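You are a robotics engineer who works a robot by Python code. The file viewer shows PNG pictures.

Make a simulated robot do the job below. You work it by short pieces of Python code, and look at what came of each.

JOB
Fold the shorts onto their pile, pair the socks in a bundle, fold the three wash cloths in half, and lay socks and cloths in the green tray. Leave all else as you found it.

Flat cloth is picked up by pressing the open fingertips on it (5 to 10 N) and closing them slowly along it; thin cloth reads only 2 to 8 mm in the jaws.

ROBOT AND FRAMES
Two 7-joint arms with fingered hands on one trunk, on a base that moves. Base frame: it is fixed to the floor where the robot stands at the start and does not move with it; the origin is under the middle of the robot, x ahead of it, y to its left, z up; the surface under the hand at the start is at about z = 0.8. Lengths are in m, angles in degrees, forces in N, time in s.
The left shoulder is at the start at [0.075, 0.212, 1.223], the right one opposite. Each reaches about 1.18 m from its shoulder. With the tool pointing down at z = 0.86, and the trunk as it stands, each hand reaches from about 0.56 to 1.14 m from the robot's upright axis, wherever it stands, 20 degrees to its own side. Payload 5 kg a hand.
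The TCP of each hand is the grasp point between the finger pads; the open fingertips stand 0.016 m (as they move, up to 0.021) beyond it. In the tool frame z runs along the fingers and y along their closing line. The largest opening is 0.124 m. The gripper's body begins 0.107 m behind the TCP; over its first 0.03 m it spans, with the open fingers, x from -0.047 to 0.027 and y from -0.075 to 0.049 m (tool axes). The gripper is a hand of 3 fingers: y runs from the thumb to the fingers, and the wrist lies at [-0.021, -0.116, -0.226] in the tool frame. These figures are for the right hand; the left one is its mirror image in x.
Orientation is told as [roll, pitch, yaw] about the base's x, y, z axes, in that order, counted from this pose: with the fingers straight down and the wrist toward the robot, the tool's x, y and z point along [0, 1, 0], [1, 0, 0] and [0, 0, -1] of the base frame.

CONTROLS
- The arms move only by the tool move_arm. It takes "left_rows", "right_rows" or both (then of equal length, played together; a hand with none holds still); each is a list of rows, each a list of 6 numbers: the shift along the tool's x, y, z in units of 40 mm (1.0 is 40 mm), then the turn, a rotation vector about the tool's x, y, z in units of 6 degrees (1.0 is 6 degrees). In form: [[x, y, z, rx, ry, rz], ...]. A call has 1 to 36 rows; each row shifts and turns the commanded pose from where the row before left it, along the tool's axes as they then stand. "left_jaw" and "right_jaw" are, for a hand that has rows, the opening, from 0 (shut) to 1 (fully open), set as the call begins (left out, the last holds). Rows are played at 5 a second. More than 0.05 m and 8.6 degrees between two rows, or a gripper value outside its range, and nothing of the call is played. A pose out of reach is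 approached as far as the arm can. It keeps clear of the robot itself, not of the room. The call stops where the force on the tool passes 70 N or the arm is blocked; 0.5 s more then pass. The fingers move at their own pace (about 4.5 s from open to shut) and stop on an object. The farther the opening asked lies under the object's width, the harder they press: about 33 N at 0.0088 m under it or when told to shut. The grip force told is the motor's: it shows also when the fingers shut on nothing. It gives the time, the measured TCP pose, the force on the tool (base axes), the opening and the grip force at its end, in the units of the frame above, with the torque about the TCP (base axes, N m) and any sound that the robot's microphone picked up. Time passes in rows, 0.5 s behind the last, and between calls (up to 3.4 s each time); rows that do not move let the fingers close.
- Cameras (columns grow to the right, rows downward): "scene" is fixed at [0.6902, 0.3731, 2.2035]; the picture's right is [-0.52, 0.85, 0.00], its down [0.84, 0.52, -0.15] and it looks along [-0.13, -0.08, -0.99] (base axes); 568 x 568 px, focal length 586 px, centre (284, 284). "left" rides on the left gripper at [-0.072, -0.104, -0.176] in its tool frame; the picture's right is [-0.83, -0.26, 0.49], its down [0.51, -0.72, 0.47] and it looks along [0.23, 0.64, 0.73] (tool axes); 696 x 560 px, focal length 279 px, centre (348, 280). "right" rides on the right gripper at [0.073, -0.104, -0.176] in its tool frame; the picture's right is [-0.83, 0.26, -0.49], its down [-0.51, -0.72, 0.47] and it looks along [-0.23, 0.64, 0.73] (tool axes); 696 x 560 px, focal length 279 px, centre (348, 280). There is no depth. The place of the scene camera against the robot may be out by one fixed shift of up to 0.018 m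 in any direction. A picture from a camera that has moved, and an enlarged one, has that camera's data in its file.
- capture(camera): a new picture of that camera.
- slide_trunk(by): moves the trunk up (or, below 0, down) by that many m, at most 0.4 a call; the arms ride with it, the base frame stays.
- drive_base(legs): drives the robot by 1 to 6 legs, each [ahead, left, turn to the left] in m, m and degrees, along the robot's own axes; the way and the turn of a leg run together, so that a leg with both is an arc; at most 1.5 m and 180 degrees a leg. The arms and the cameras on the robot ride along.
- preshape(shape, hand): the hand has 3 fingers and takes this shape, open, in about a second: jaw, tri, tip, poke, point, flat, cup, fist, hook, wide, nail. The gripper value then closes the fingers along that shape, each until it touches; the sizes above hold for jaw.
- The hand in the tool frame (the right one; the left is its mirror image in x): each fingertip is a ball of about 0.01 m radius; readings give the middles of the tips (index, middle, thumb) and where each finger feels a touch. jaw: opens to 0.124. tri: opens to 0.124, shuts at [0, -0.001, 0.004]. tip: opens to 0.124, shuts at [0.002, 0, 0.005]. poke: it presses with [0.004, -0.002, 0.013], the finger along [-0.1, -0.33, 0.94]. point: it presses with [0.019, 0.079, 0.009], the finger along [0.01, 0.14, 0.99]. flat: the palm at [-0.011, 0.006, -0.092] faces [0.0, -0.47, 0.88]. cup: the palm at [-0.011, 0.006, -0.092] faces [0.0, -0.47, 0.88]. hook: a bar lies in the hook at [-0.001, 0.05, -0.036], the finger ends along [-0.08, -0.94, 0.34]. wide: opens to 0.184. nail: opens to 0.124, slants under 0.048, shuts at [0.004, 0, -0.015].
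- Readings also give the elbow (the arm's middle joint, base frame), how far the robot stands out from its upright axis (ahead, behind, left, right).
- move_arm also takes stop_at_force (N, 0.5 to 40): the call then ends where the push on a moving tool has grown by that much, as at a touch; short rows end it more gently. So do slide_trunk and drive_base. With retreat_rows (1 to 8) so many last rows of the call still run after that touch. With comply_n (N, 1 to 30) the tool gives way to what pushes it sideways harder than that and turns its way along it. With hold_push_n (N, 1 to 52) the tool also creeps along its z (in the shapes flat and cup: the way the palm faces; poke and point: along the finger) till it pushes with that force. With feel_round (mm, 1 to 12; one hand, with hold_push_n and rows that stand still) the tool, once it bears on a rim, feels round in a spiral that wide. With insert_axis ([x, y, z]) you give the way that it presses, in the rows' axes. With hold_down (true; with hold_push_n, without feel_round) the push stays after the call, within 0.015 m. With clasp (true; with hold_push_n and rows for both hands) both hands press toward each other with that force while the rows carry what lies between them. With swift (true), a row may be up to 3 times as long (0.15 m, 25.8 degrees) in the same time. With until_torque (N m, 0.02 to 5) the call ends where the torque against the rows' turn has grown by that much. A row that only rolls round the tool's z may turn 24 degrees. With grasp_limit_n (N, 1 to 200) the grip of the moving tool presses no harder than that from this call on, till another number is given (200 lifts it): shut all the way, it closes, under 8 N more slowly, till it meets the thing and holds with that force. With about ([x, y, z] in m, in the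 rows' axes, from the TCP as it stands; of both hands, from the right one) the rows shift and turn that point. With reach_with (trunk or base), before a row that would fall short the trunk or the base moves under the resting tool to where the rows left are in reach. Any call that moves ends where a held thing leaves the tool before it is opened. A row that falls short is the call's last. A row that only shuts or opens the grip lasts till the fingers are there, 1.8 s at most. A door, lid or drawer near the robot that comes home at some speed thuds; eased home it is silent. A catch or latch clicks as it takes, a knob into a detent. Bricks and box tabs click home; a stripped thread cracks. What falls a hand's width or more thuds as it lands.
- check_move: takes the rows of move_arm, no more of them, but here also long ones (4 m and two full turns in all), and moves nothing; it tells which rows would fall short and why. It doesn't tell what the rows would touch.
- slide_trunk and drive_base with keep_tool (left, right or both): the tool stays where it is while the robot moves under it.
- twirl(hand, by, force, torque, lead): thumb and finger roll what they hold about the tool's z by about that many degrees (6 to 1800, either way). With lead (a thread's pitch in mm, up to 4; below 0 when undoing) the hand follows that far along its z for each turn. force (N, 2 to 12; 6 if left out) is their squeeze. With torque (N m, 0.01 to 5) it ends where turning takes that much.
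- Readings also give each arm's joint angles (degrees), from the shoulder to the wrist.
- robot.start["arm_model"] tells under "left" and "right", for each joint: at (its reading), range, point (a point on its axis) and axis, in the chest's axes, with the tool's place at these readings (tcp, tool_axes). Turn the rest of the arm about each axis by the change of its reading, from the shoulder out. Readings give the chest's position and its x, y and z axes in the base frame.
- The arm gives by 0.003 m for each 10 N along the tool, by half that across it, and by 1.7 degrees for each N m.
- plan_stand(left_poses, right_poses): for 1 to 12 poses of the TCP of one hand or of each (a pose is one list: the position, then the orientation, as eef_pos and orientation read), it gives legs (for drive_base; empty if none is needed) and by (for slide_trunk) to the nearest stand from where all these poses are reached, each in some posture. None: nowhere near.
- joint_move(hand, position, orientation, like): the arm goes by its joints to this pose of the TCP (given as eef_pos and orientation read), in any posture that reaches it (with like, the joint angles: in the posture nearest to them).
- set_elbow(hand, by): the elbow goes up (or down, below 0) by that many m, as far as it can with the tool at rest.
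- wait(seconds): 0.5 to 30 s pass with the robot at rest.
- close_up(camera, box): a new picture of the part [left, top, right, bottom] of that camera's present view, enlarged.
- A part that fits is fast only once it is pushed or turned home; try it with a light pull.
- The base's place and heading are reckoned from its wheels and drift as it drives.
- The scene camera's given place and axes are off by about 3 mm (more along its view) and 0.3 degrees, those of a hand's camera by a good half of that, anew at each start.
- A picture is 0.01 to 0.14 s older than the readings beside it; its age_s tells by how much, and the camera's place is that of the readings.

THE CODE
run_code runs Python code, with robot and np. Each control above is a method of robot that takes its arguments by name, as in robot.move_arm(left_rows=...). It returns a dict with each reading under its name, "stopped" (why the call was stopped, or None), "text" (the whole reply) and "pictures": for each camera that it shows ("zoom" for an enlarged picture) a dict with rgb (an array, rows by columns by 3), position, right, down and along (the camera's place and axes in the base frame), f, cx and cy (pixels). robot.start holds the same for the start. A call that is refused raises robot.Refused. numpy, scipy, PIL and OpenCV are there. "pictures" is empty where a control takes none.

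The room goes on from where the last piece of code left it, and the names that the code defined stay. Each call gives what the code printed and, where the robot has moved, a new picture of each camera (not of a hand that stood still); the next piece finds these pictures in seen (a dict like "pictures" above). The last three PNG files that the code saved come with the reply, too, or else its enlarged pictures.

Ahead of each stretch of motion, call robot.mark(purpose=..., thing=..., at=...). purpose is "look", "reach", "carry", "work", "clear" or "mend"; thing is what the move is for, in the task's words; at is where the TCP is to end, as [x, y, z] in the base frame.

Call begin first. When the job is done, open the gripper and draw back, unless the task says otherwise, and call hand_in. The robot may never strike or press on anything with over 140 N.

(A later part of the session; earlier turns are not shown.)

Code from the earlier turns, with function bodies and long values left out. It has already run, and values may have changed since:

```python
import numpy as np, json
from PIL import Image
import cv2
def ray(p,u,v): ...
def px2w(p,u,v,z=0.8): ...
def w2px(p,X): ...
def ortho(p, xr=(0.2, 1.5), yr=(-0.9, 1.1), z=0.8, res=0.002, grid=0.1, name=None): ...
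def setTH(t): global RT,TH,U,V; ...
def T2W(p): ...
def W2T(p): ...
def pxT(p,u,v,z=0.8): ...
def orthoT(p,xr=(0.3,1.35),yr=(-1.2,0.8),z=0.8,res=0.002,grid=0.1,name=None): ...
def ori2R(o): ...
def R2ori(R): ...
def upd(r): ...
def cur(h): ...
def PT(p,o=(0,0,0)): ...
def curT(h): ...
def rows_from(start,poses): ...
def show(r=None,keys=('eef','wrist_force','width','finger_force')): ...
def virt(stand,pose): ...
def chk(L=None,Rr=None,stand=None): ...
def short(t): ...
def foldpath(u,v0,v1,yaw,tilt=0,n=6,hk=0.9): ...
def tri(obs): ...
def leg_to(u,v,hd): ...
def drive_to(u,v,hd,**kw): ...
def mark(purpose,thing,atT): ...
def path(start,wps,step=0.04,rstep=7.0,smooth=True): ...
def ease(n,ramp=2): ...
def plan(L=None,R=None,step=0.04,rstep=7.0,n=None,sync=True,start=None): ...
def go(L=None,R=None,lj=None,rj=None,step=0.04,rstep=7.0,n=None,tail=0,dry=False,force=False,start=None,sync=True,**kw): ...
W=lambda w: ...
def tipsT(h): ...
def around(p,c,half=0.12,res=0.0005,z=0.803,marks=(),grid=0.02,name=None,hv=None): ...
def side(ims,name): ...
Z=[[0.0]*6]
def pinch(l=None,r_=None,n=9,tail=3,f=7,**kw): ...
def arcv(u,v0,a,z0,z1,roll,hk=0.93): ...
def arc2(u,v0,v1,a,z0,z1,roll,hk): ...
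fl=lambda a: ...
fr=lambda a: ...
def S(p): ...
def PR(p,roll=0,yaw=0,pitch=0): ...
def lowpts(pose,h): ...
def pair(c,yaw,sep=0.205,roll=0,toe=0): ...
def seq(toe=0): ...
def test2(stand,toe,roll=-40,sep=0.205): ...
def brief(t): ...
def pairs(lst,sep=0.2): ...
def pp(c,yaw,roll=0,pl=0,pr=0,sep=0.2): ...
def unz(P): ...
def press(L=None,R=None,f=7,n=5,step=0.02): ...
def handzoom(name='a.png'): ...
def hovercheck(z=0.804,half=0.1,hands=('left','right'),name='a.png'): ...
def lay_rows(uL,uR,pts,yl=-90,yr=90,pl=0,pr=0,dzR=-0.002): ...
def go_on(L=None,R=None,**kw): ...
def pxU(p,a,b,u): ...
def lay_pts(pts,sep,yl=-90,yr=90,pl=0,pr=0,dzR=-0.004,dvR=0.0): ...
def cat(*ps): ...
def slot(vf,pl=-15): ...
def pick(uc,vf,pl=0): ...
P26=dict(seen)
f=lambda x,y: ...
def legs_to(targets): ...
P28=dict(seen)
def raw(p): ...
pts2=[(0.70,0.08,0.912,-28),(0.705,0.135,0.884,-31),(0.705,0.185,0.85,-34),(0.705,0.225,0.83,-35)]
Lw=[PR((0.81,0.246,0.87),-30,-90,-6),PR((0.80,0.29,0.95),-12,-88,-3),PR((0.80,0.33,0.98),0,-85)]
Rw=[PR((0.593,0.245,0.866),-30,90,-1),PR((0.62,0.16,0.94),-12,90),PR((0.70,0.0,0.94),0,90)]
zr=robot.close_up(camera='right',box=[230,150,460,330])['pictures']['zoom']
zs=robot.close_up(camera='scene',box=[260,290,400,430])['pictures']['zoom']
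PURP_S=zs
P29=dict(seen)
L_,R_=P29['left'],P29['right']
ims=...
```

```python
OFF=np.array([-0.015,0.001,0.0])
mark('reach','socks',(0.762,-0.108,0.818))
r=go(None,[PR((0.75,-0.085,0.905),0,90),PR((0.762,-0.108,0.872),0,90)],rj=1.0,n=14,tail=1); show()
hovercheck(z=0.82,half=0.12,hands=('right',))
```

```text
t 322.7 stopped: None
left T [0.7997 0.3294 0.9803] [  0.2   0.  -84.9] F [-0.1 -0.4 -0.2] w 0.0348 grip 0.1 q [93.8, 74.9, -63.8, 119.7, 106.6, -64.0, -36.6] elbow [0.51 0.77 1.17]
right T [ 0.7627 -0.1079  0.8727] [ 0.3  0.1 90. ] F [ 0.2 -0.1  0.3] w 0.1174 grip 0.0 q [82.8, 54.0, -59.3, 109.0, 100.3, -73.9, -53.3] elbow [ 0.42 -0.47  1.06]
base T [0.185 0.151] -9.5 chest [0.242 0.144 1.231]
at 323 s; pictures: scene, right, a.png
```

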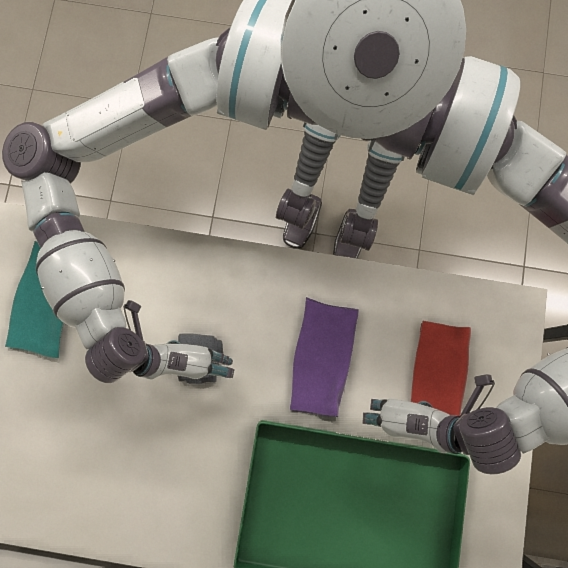

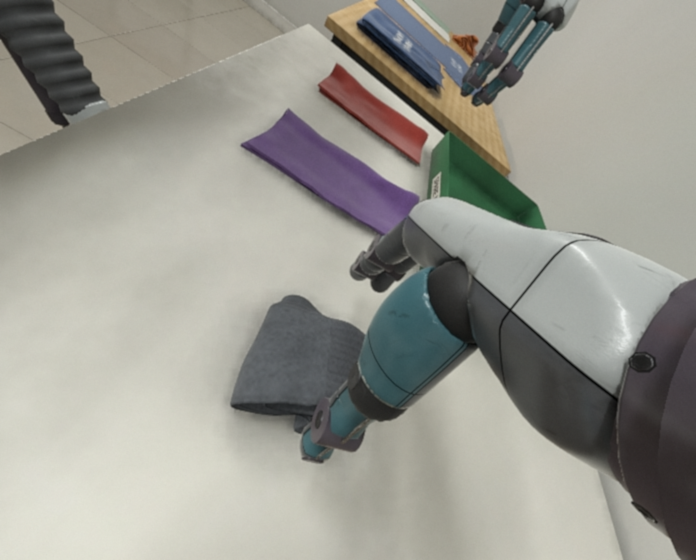

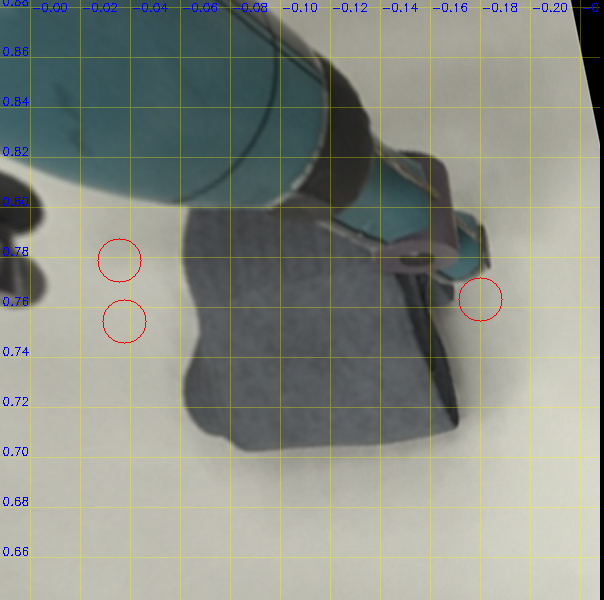

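```python
r=go(None,[PR((0.763,-0.114,0.817),0,90)],step=0.02); show()
r=upd(robot.move_arm(right_rows=Z*15,right_jaw=W(0.035))); show(); print(r['right_fingertips'])
zl=robot.close_up(camera='left',box=[305,115,421,208])['pictures']['zoom']
zr=robot.close_up(camera='right',box=[240,260,440,440])['pictures']['zoom']
side([zl['rgb'],zr['rgb']],'a.png')
```

```text
t 326.1 stopped: None
left T [0.7997 0.3294 0.9803] [  0.2   0.  -84.9] F [-0.1 -0.2  0. ] w 0.0348 grip 0.1 q [94.0, 74.9, -63.7, 119.7, 106.6, -64.1, -36.5] elbow [0.51 0.77 1.17]
right T [ 0.7636 -0.1135  0.8168] [-0.2 -0.1 90. ] F [ 0.2 -0.1  0.1] w 0.1174 grip 0.1 q [79.6, 53.9, -61.3, 106.6, 98.4, -70.2, -57.6] elbow [ 0.41 -0.47  1.04]
base T [0.184 0.151] -9.5 chest [0.243 0.144 1.229]
t 330.9 stopped: None
left T [0.7997 0.3294 0.9802] [  0.2   0.  -84.9] F [-0.3  0.   0. ] w 0.0348 grip 0.1 q [94.0, 74.9, -63.7, 119.7, 106.6, -64.1, -36.5] elbow [0.51 0.77 1.17]
right T [ 0.7628 -0.1136  0.8171] [-0.3  0.  90. ] F [0.3 0.3 0.9] w 0.026 grip 0.3 q [79.6, 54.0, -61.2, 106.8, 98.3, -70.2, -57.5] elbow [ 0.41 -0.47  1.04]
base T [0.185 0.151] -9.5 chest [0.243 0.144 1.229]
>> left_mean force: [-0.15, -0.08, -0.08]
>> right_mean force: [0.17, 0.26, 0.63]
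[[0.0087, 0.0215, 0.0057], [-0.0162, 0.0215, 0.0045], [0.0006, -0.0245, 0.004]]
at 331 s; pictures: scene, right, a.png
```

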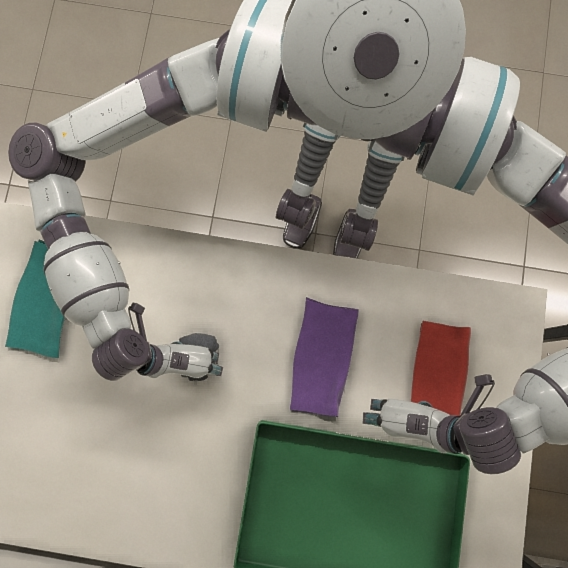

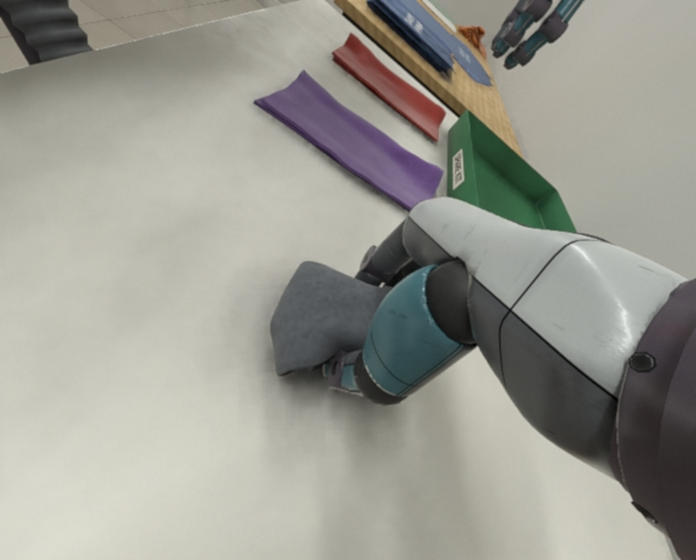

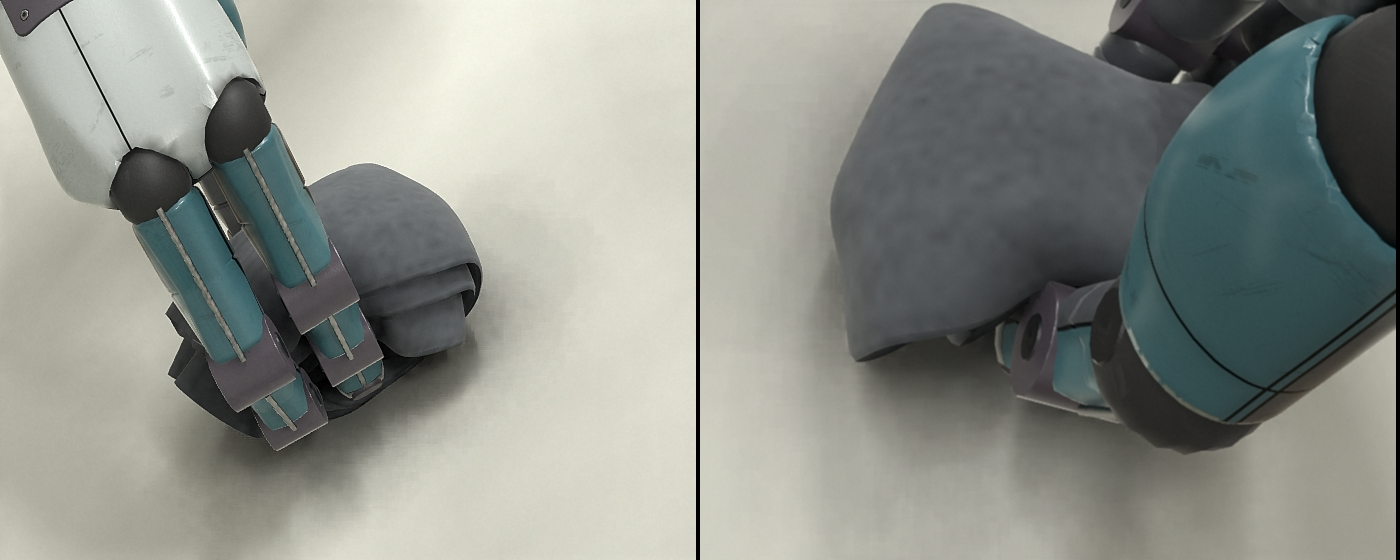

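```python
r=upd(robot.move_arm(right_rows=Z*8,right_jaw=0,grasp_limit_n=8)); show(); print(r['right_fingertips'])
mark('carry','socks',(0.96,0.108,0.825))
r=go(None,[PR((0.77,-0.11,0.875),0,90),PR((0.84,-0.03,0.93),-3,90),PR((0.955,0.105,0.925),-8,90)],step=0.028); show()
```

```text
t 332.9 stopped: None
left T [0.7997 0.3294 0.9802] [  0.2   0.  -84.9] F [-0.3 -0.1 -0.1] w 0.0348 grip 0.0 q [94.0, 74.9, -63.7, 119.7, 106.6, -64.1, -36.5] elbow [0.51 0.77 1.17]
right T [ 0.7628 -0.1136  0.817 ] [-0.2  0.  90. ] F [0.3 0.2 0.6] w 0.0214 grip 8.0 q [79.6, 54.0, -61.2, 106.8, 98.3, -70.2, -57.5] elbow [ 0.41 -0.47  1.04]
base T [0.185 0.151] -9.5 chest [0.243 0.144 1.229]
>> left_mean force: [-0.16, -0.07, -0.09]
>> right_mean force: [0.2, 0.28, 0.71]
[[0.0088, 0.0172, 0.0042], [-0.016, 0.0211, 0.0053], [0.0014, -0.0195, 0.0023]]
t 336.2 stopped: None
left T [0.7998 0.3295 0.9801] [  0.2   0.  -84.9] F [-0.  -0.3  0.2] w 0.0348 grip 0.0 q [93.9, 74.9, -63.8, 119.7, 106.6, -64.1, -36.5] elbow [0.51 0.77 1.17]
right T [0.9539 0.1067 0.9243] [-0.2  8.  90.3] F [-0.1  0.2 -0.4] w 0.0212 grip 7.9 q [100.1, 18.8, -67.5, 78.8, 89.4, -81.0, -44.8] elbow [ 0.64 -0.26  1.09]
base T [0.184 0.151] -9.5 chest [0.243 0.144 1.23 ]
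at 336 s; pictures: scene, right
```

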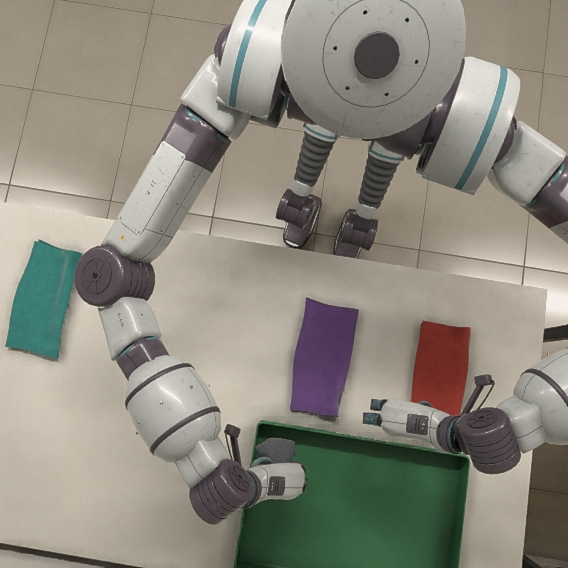

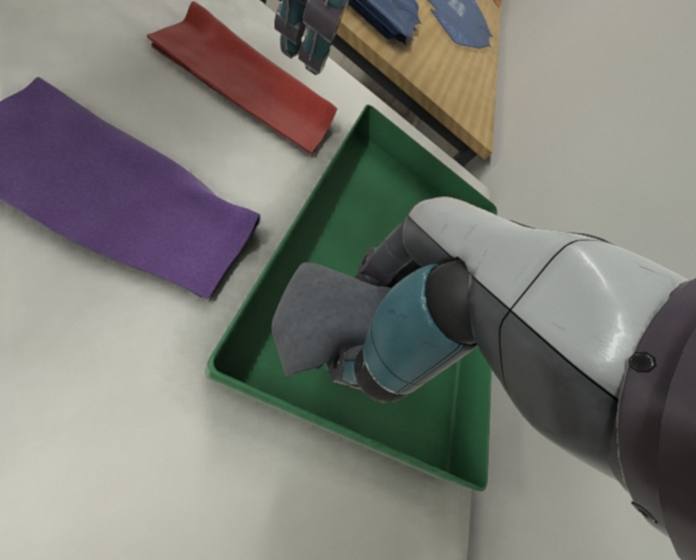

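```python
P30=dict(seen); R_=P30['right']
print('near-left rim',tri([(R_,367,104),(P28['right'],462,124)]))
for z in (0.855,0.862):
    print(z,'near right',pxT(R_,207,371,z),'far right',pxT(R_,486,491,z),'near left',pxT(R_,367,104,z),'far left',pxT(R_,496,205,z))
side([orthoT(R_,xr=(0.84,1.24),yr=(0.0,0.56),res=0.0009,grid=0.02,z=0.86),orthoT(S(P30['scene']),xr=(0.84,1.24),yr=(0.0,0.56),res=0.0009,grid=0.02,z=0.86)],'a.png')
```

```text
near-left rim (array([0.86407902, 0.53703756, 0.84133756]), [array([-0.4,  1.4]), array([ 0.5, -0.9])])
0.855 near right [0.87722446 0.05317286 0.855     ] far right [1.1871069  0.06160679 0.855     ] near left [0.86438646 0.51560852 0.855     ] far left [1.16936124 0.52696457 0.855     ]
0.862 near right [0.87733601 0.05248967 0.862     ] far right [1.17877807 0.06069388 0.862     ] near left [0.86484769 0.5023298  0.862     ] far left [1.16151576 0.51337654 0.862     ]
at 336 s; pictures: a.png
```

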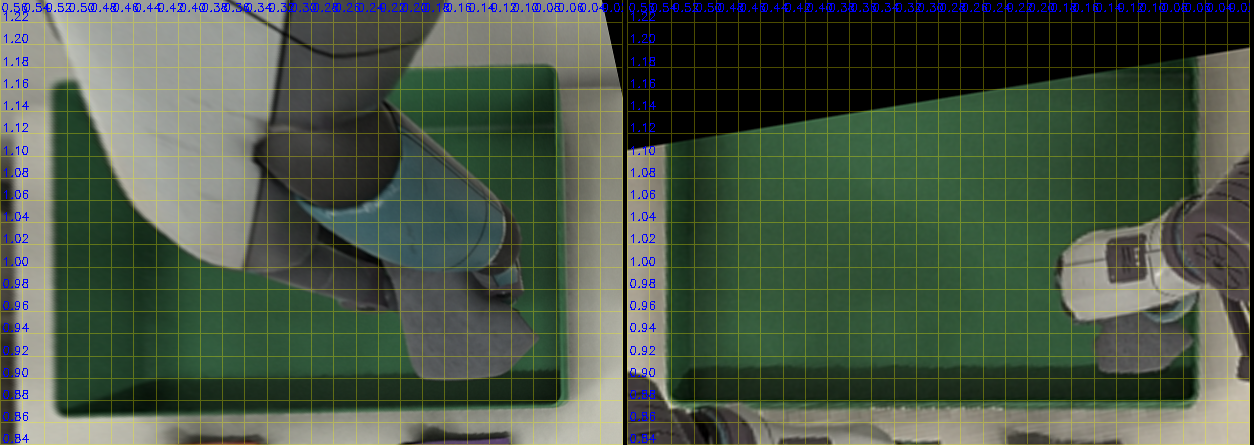

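```python
r=go(None,[PR((0.955,0.108,0.87),-10,91)],step=0.025)
r=go(None,[PR((0.955,0.107,0.826),-10,91)],step=0.012,stop_at_force=5); show()
if not r['stopped']:
    mark('clear','socks',(0.9,0.1,0.95))
    r=go(None,[PR((0.955,0.121,0.828),-10,91)],rj=W(0.062),n=8,tail=2,grasp_limit_n=200); show()
zl=robot.close_up(camera='left',box=[220,130,380,260])['pictures']['zoom']
zr=robot.close_up(camera='right',box=[220,240,460,460])['pictures']['zoom']
side([zl['rgb'],zr['rgb']],'a.png')
```

```text
t 339.9 stopped: None
left T [0.7998 0.3294 0.9802] [  0.2   0.  -84.9] F [-0.1 -0.3  0.2] w 0.0348 grip 0.0 q [93.9, 74.9, -63.8, 119.7, 106.6, -64.1, -36.5] elbow [0.51 0.77 1.17]
right T [0.9548 0.1076 0.8266] [ 0.  10.1 90.9] F [ 0.4  0.1 -0.3] w 0.0212 grip 7.4 q [95.7, 17.6, -71.6, 75.1, 86.0, -76.3, -48.7] elbow [ 0.64 -0.25  1.05]
base T [0.184 0.151] -9.5 chest [0.243 0.144 1.23 ]
t 342.8 stopped: None
left T [0.7998 0.3295 0.9801] [  0.2   0.  -84.9] F [-0.1 -0.3  0.2] w 0.0348 grip 0.0 q [93.9, 74.9, -63.8, 119.7, 106.6, -64.1, -36.5] elbow [0.51 0.77 1.17]
right T [0.9556 0.1217 0.8277] [ 0.6 10.  91.2] F [ 0.1 -0.3  0. ] w 0.0622 grip 0.1 q [95.8, 16.1, -71.5, 74.0, 86.0, -76.7, -48.6] elbow [ 0.64 -0.24  1.05]
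base T [0.185 0.151] -9.5 chest [0.243 0.144 1.23 ]
>> left_mean force: [0.04, -0.35, 0.21]
>> right_mean force: [0.14, -0.25, -0.16]
at 343 s; pictures: scene, right, a.png
```

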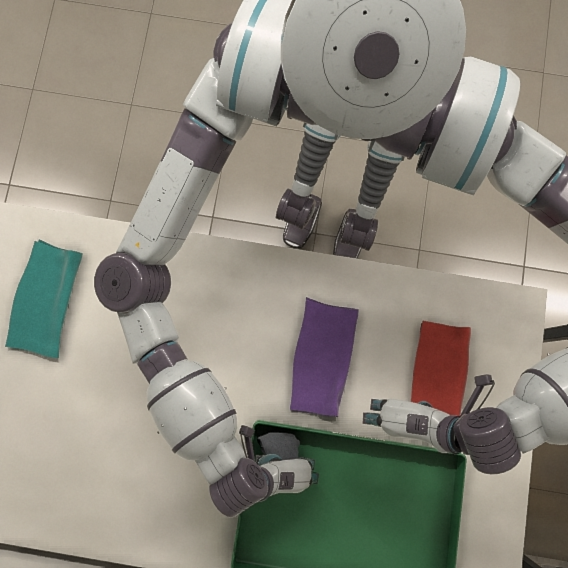

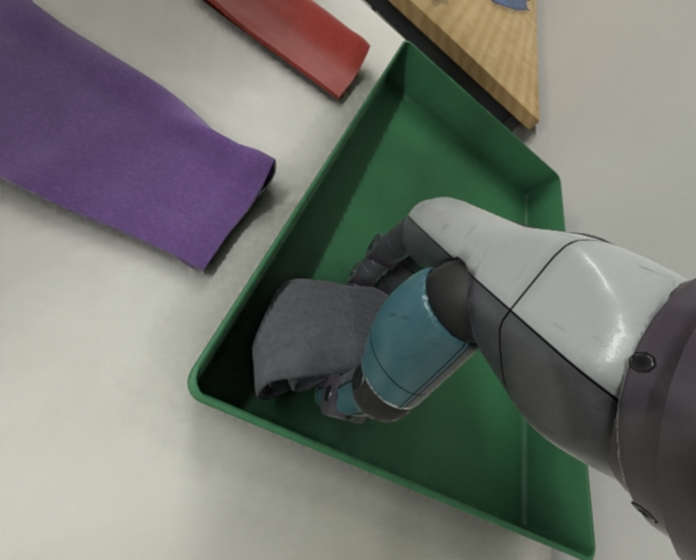

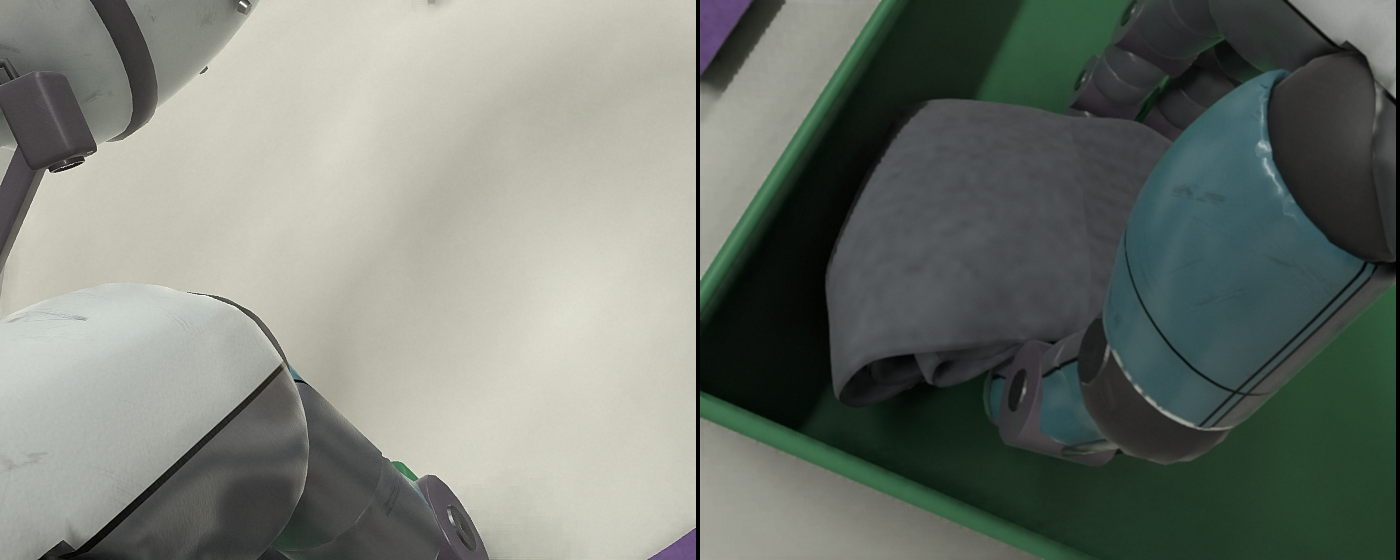

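```python
r=go(None,[PR((0.958,0.124,0.83),-10,91)],rj=W(0.082),n=4)
r=go_on(None,[PR((0.975,0.125,0.865),-9,91),PR((0.965,0.12,0.92),-6,91),PR((0.86,0.08,0.945),-4,90)],step=0.03,stop_at_force=None) if False else go_on(None,[PR((0.975,0.125,0.865),-9,91),PR((0.965,0.12,0.92),-6,91),PR((0.80,0.08,0.945),-4,90)],step=0.03)
mark('reach','purple wash cloth',(0.817,0.215,0.82))
Lw=[PR((0.81,0.28,0.93),-3,-88),PR((0.817,0.215,0.852),-4,-90)]
Rw=[PR((0.64,0.15,0.915),-4,90),PR((0.603,0.215,0.85),-4,90)]
r=go(Lw,Rw,lj=W(0.046),rj=W(0.046),step=0.03); show()
hovercheck(z=0.81,half=0.12)
```

```text
t 349.4 stopped: None
left T [0.8164 0.2157 0.8509] [  0.   -3.9 -89.9] F [ 0.2 -0.2  0.2] w 0.0448 grip 0.0 q [87.2, 61.0, -70.8, 113.6, 97.2, -53.7, -38.6] elbow [0.59 0.71 1.09]
right T [0.6031 0.2159 0.8504] [ 0.2  4.1 89.9] F [0.3 0.1 0.2] w 0.0438 grip 0.0 q [84.9, 26.9, -77.2, 129.3, 66.3, -72.6, -3.8] elbow [ 0.56 -0.31  0.98]
base T [0.184 0.151] -9.5 chest [0.243 0.144 1.23 ]
at 349 s; pictures: scene, right, left, a.png
```

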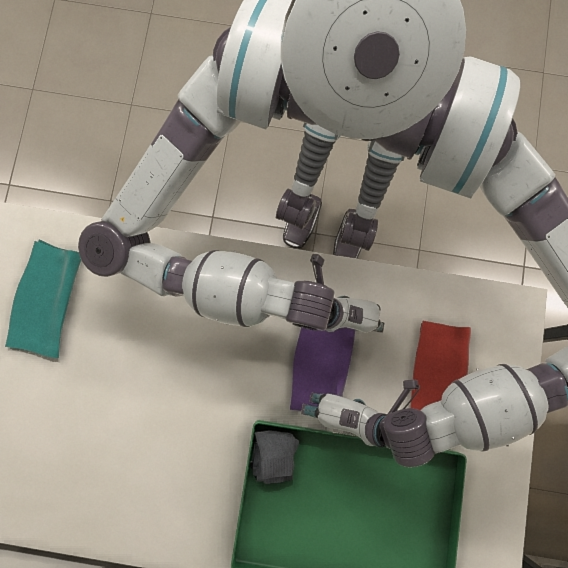

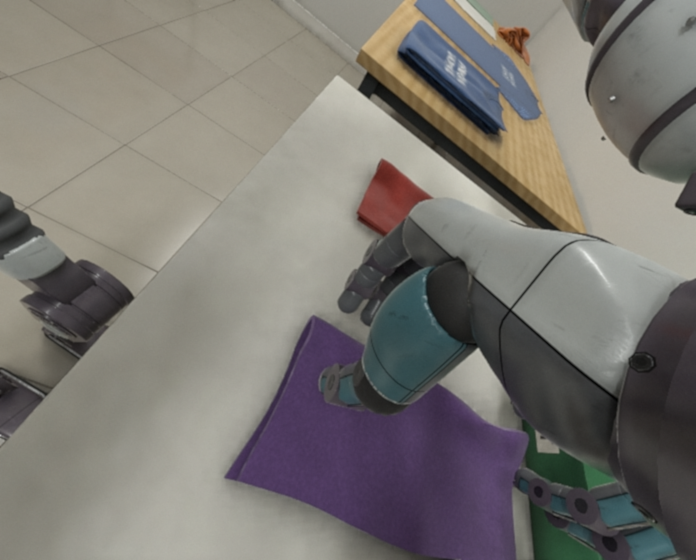

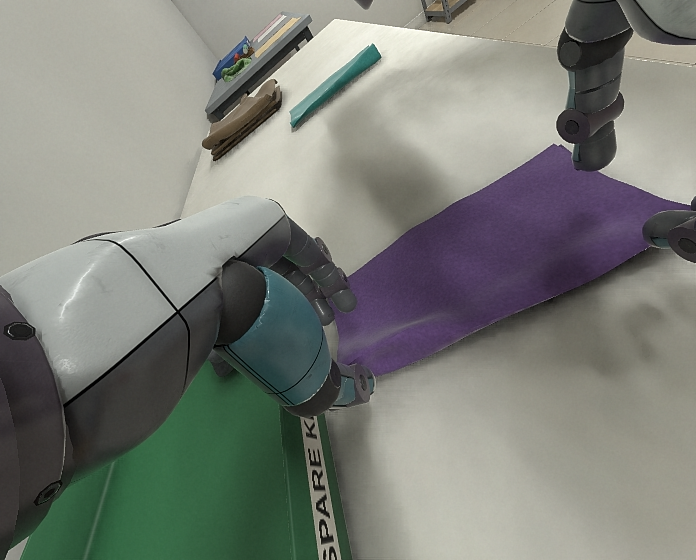

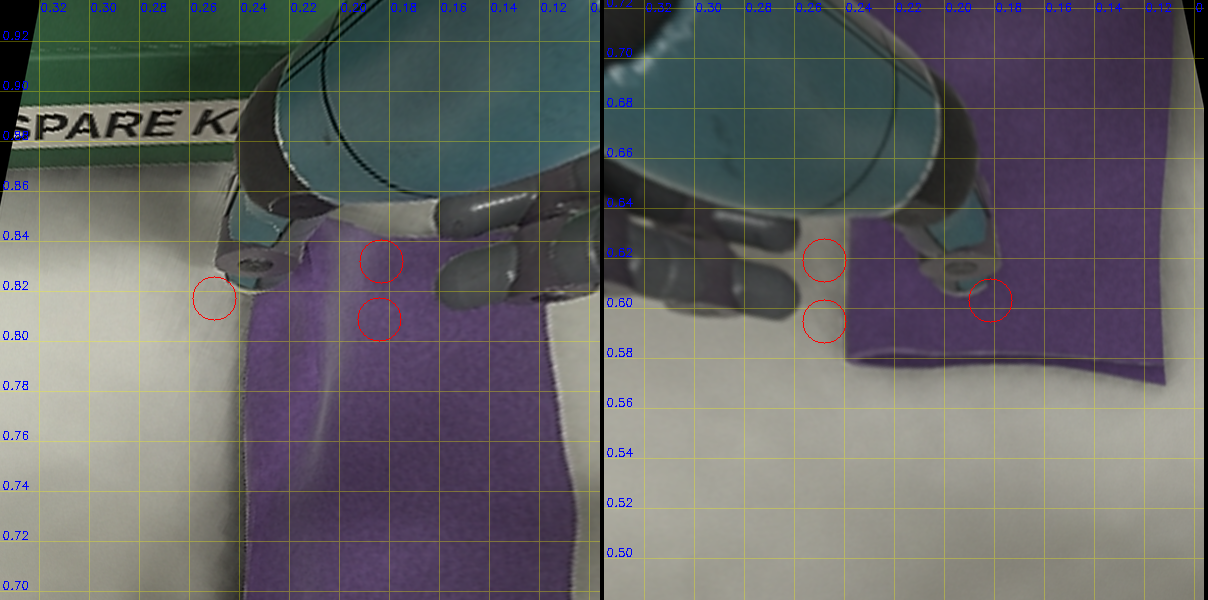

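```python
P31=dict(seen)
zs=S(robot.close_up(camera='scene',box=[225,400,485,568])['pictures']['zoom'])
side([orthoT(S(P26['scene']),xr=(0.84,1.24),yr=(0.0,0.56),res=0.0009,grid=0.02,z=0.86),orthoT(zs,xr=(0.84,1.24),yr=(0.0,0.56),res=0.0009,grid=0.02,z=0.86)],'a.png')
def walls(p,us=(0.95,1.0,1.05,1.09)):
    out=[]
    for u in us:
        vs=np.arange(0.0,0.58,0.0005); uv=w2px(p,T2W(np.stack([np.full_like(vs,u),vs,np.full_like(vs,0.86)],1))).astype(np.float32)
        c=cv2.remap(np.ascontiguousarray(p['rgb']),uv[None,:,0]-0.5,uv[None,:,1]-0.5,cv2.INTER_LINEAR)[0].astype(int)
        g=(c[:,1]-c[:,0])>18
        out.append((u,round(vs[g].min(),4),round(vs[g].max(),4)))
    return out
print(walls(S(P26['scene']))); print(walls(S(P30['scene']))); print(walls(zs))
```

```text
[(0.95, np.float64(0.046), np.float64(0.5245)), (1.0, np.float64(0.0465), np.float64(0.5245)), (1.05, np.float64(0.0465), np.float64(0.525)), (1.09, np.float64(0.047), np.float64(0.5255))]
[(0.95, np.float64(0.0465), np.float64(0.524)), (1.0, np.float64(0.176), np.float64(0.524)), (1.05, np.float64(0.079), np.float64(0.5245)), (1.09, np.float64(0.0555), np.float64(0.5245))]
[(0.95, np.float64(0.038), np.float64(0.517)), (1.0, np.float64(0.0385), np.float64(0.5175)), (1.05, np.float64(0.039), np.float64(0.5185)), (1.09, np.float64(0.0395), np.float64(0.5185))]
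at 349 s; pictures: a.png
```

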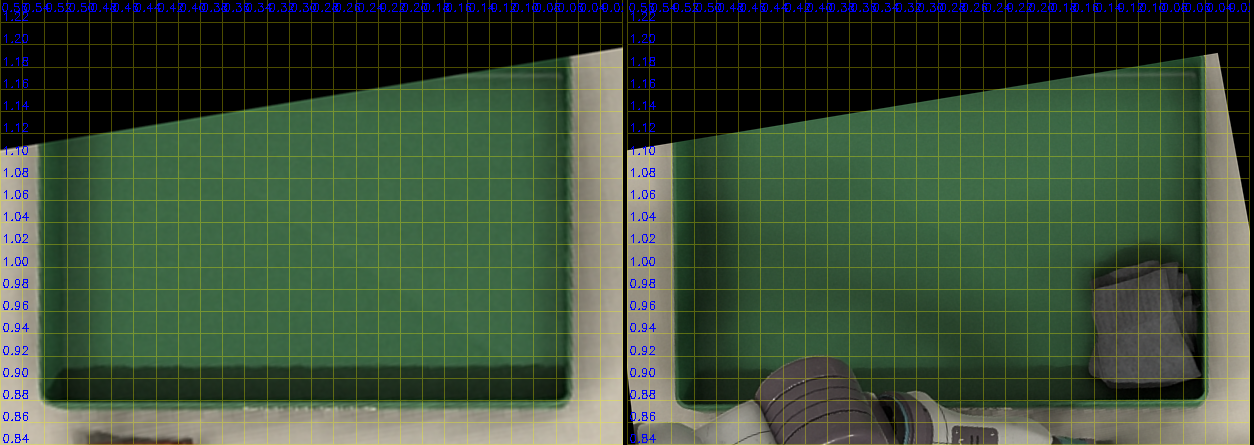

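```python
show()
```

```text
t 349.4 stopped: None
left T [0.8164 0.2157 0.8509] [  0.   -3.9 -89.9] F [ 0.2 -0.2  0.2] w 0.0448 grip 0.0 q [87.2, 61.0, -70.8, 113.6, 97.2, -53.7, -38.6] elbow [0.59 0.71 1.09]
right T [0.6031 0.2159 0.8504] [ 0.2  4.1 89.9] F [0.3 0.1 0.2] w 0.0438 grip 0.0 q [84.9, 26.9, -77.2, 129.3, 66.3, -72.6, -3.8] elbow [ 0.56 -0.31  0.98]
base T [0.184 0.151] -9.5 chest [0.243 0.144 1.23 ]
at 349 s; pictures: none, as the robot has not moved
```

```python
Ps=robot.capture(camera='scene')['pictures']['scene']
orthoT(S(Ps),xr=(0.4,1.3),yr=(-1.1,0.7),z=0.8,res=0.002,grid=0.1,name='b.png')
hovercheck()
print(walls(S(Ps)))
```

```text
[(0.95, np.float64(0.0395), np.float64(0.5155)), (1.0, np.float64(0.04), np.float64(0.5165)), (1.05, np.float64(0.04), np.float64(0.5175)), (1.09, np.float64(0.04), np.float64(0.518))]
at 349 s; pictures: b.png, a.png
```

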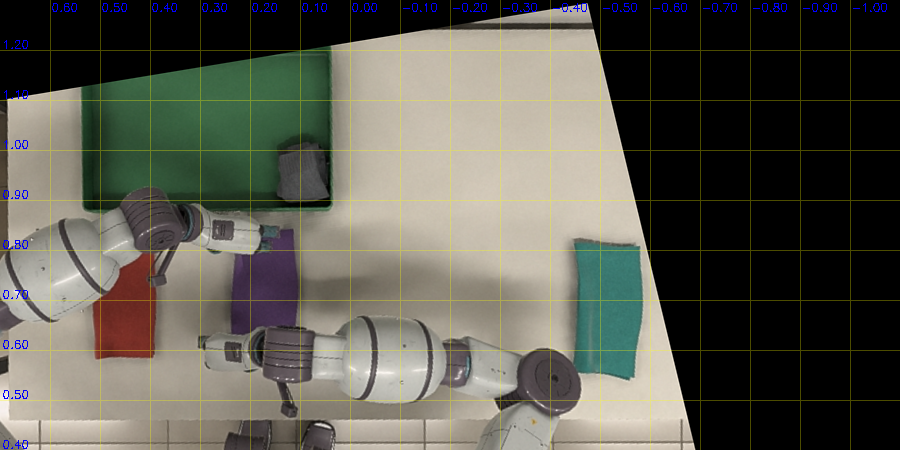

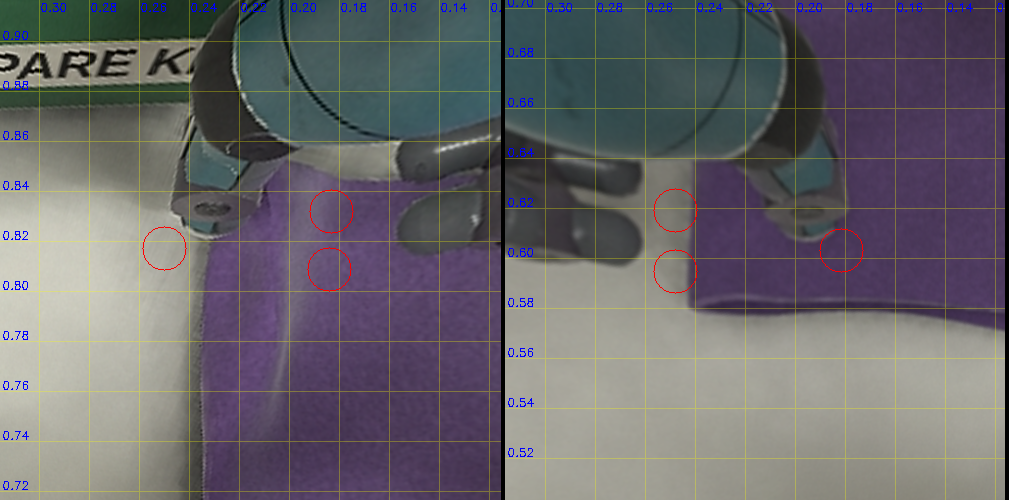

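```python
for pl in (0,-6,-12):
    L1,R1=lay_pts([(0.7097,0.236,0.822,-4),(0.7097,0.205,0.93,-10),(0.76,0.19,0.985,-14)],0.213,dzR=0)
    L2,R2=lay_pts([(0.95,0.14,0.985,-20),(1.03,0.115,0.95,-20),(1.03,0.12,0.92,-20),(1.03,0.15,0.886,-20),(1.03,0.18,0.874,-20),(1.03,0.22,0.852,-18),(1.03,0.266,0.83,-12),(1.03,0.284,0.83,-12),(1.03,0.3,0.93,-5)],0.213,pl=pl)
    print(pl,short(chk(L1+L2,R1+R2)))
```

```text
0 every row is in reach
-6 every row is in reach
-12 every row is in reach
at 349 s; pictures: scene
```

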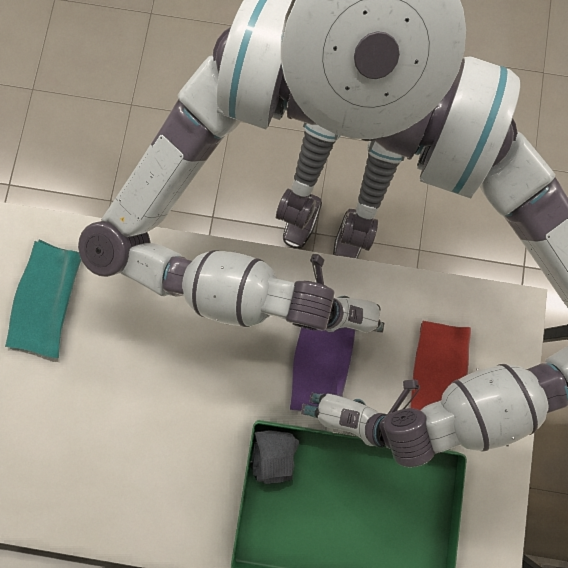

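```python
mark('reach','purple wash cloth',(0.8164,0.216,0.82))
r=press([PR((0.8164,0.216,0.825),-4,-90)],[PR((0.603,0.217,0.822),-4,90)],n=5)
show(r)
r=pinch(-0.02,0.02,n=8,tail=3)
show(r)
```

```text
t 352.1 stopped: None
left T [0.8163 0.2152 0.8183] [  0.1  -4.  -89.9] F [-0.1  0.6  6.8] w 0.046 grip 0.0 q [84.6, 60.1, -71.3, 112.0, 95.8, -51.7, -40.5] elbow [0.58 0.71 1.08]
right T [0.6027 0.2164 0.8164] [ 0.2  4.  89.9] F [ 0.7 -0.1  5.7] w 0.0462 grip 0.1 q [82.3, 27.4, -79.0, 127.5, 63.5, -70.5, -5.9] elbow [ 0.55 -0.31  0.96]
base T [0.184 0.151] -9.5 chest [0.241 0.144 1.23 ]
>> left_mean force: [0.06, 0.24, 3.34]
>> left_touch: [-, -, [-0.0055, -0.0379, 0.0157]]
>> right_mean force: [0.59, 0.22, 3.9]
>> right_touch: [[0.0137, 0.0336, 0.0153], [-0.0083, 0.0301, 0.016], -]
t 354.9 stopped: None
left T [0.8154 0.2334 0.8195] [  0.1  -4.2 -89.9] F [-1.6 -2.4  6.9] w 0.0066 grip 32.8 q [83.6, 62.1, -70.3, 112.1, 97.8, -51.8, -43.1] elbow [0.57 0.72 1.08]
right T [0.6036 0.2355 0.8162] [-0.1  4.2 89.8] F [ 3.3 -0.6  7.6] w 0.003 grip 33.1 q [82.4, 24.6, -79.4, 126.3, 62.2, -71.3, -4.5] elbow [ 0.56 -0.29  0.96]
base T [0.185 0.151] -9.5 chest [0.241 0.143 1.23 ]
>> left_mean force: [-0.07, -1.48, 7.68]
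>> right_mean force: [1.67, -0.8, 7.03]
at 355 s; pictures: scene, right, left
```

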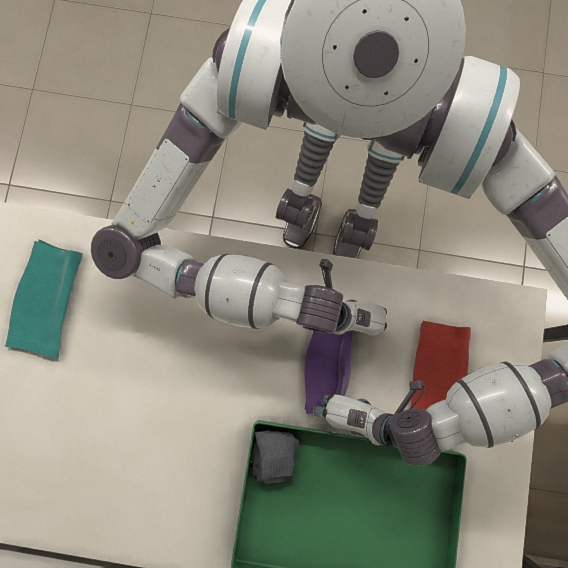

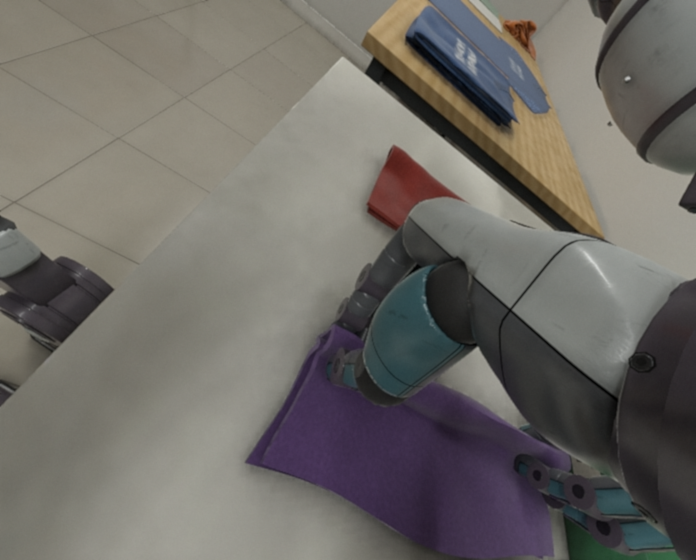

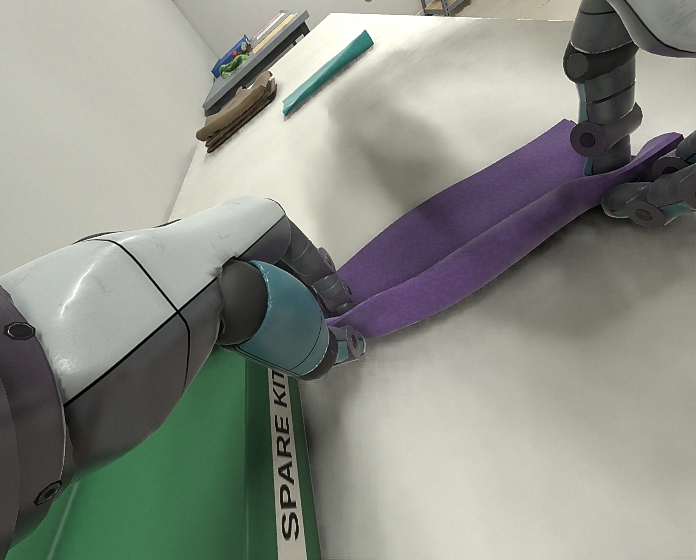

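```python
mark('carry','purple wash cloth',(1.135,0.266,0.83))
L1,R1=lay_pts([(0.7095,0.228,0.86,-6),(0.7095,0.205,0.93,-11),(0.74,0.19,0.985,-15)],0.211,dzR=-0.003,dvR=0.001)
r=go(L1,R1,step=0.03)
show(r)
```

```text
t 357.0 stopped: None
left T [0.8463 0.1907 0.981 ] [ -0.3 -14.8 -90.2] F [-0.8 -0.1 -0.2] w 0.006 grip 33.4 q [91.5, 60.3, -62.4, 111.5, 111.0, -56.1, -41.5] elbow [0.6  0.71 1.11]
right T [0.6341 0.1913 0.9785] [ 0.2 14.7 90.3] F [ 0.9  0.3 -0.2] w 0.0 grip 33.1 q [98.4, 21.4, -69.9, 126.9, 81.4, -88.6, 1.1] elbow [ 0.63 -0.28  1.07]
base T [0.184 0.151] -9.5 chest [0.242 0.144 1.23 ]
at 357 s; pictures: scene, right, left
```

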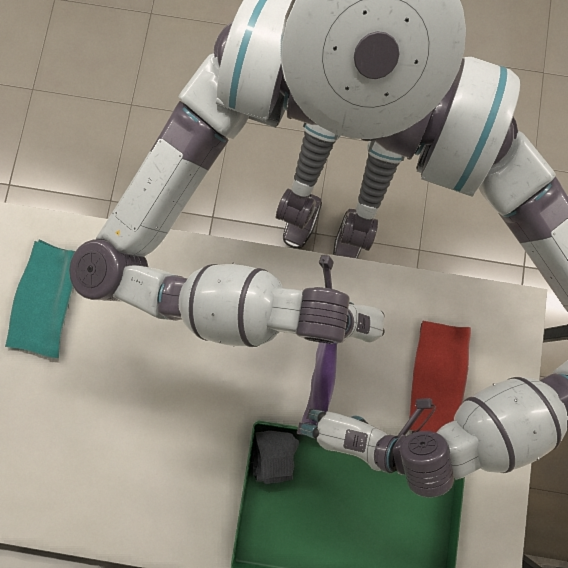

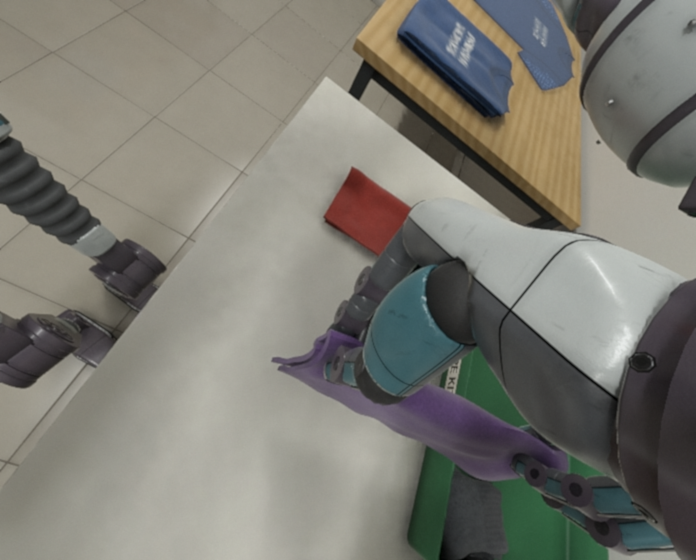

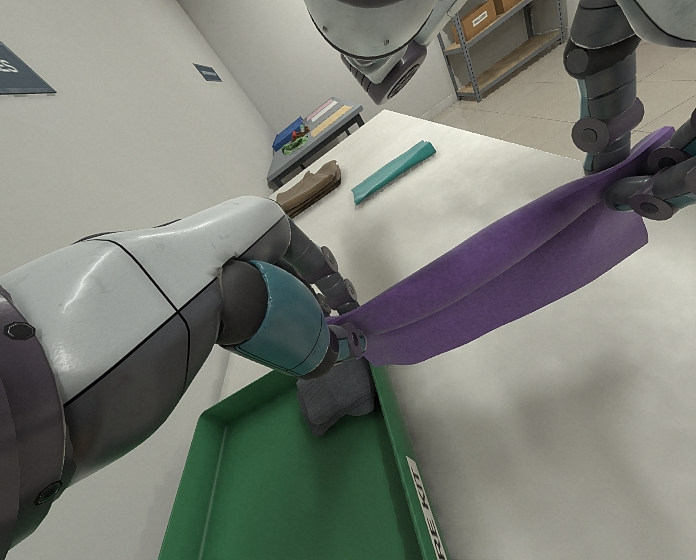

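```python
try:
    print(tri([(seen['right'],(275,361)),(seen['left'],(648,241))]))
except Exception as e: print(e)
Ps=seen['scene']
z=robot.close_up(camera='scene',box=[230,330,370,500])
```

```text
not enough values to unpack (expected 3, got 2)
at 359 s; pictures: 608_zoom.png
```

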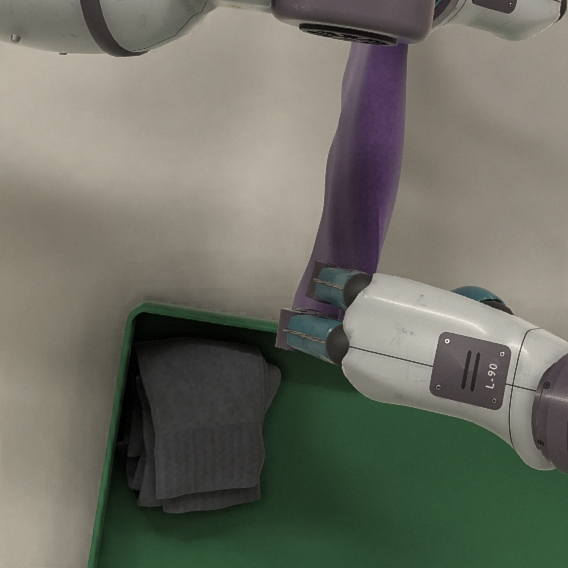

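```python
print(tri([(seen['right'],275,361),(seen['left'],648,241)]))
zp=z['pictures']['zoom']
for px in [(281,372),(262,430),(260,500),(157,497),(138,345),(262,345)]:
    print(px,pxT(S(zp),*px,0.825))
for px in [(325,200),(342,100),(295,305)]:
    print('edge',px,pxT(S(zp),*px,0.89))
print(pxU(seen['left'],405,365,0.83),pxU(seen['left'],500,325,0.74))
```

```text
(array([0.60479974, 0.16315719, 0.88584451]), [array([-0.3, -0.9]), array([-1.6, -0. ])])
(281, 372) [0.90838794 0.14582464 0.825     ]
(262, 430) [0.94835824 0.13915841 0.825     ]
(260, 500) [0.99383076 0.1451722  0.825     ]
(157, 497) [1.00325106 0.07603738 0.825     ]
(138, 345) [0.9065861  0.04632401 0.825     ]
(262, 345) [0.89276505 0.130129   0.825     ]
edge (325, 200) [0.78800729 0.15418528 0.89      ]
edge (342, 100) [0.72150269 0.15516126 0.89      ]
edge (295, 305) [0.85804556 0.14532835 0.89      ]
[0.83  0.179 0.904] [0.74  0.181 0.897]
at 359 s; pictures: none, as the robot has not moved
```

```python
U=1.033
La,Ra=lay_pts([(0.87,0.175,0.99,-17)],0.211,pl=-3,dzR=-0.003,dvR=0.001)
Lb,Rb=lay_pts([(1.005,0.16,0.985,-19),(U,0.158,0.962,-20),(U,0.165,0.925,-20),(U,0.188,0.895,-20),(U,0.227,0.88,-20),(U,0.256,0.854,-18),(U,0.277,0.831,-13)],0.211,pl=-5,dzR=-0.003,dvR=0.001)
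go(La+Lb,Ra+Rb,step=0.025,dry=True)
r=go(La+Lb,Ra+Rb,step=0.025)
show(r)
```

```text
22 rows: every row is in reach
t 363.4 stopped: None
left T [1.1388 0.2785 0.8313] [  5.2 -13.  -89.7] F [-0.7 -0.4  0.3] w 0.0056 grip 33.0 q [93.4, 34.9, -59.0, 47.0, 113.3, -71.3, -84.4] elbow [0.71 0.54 1.06]
right T [0.9285 0.2781 0.8284] [-0.1 13.2 89.8] F [ 0.8  0.  -0.4] w 0.0 grip 32.8 q [95.8, 2.3, -73.8, 70.9, 77.2, -76.4, -36.1] elbow [ 0.67 -0.12  1.04]
base T [0.185 0.151] -9.5 chest [0.242 0.144 1.231]
at 363 s; pictures: scene, right, left
```

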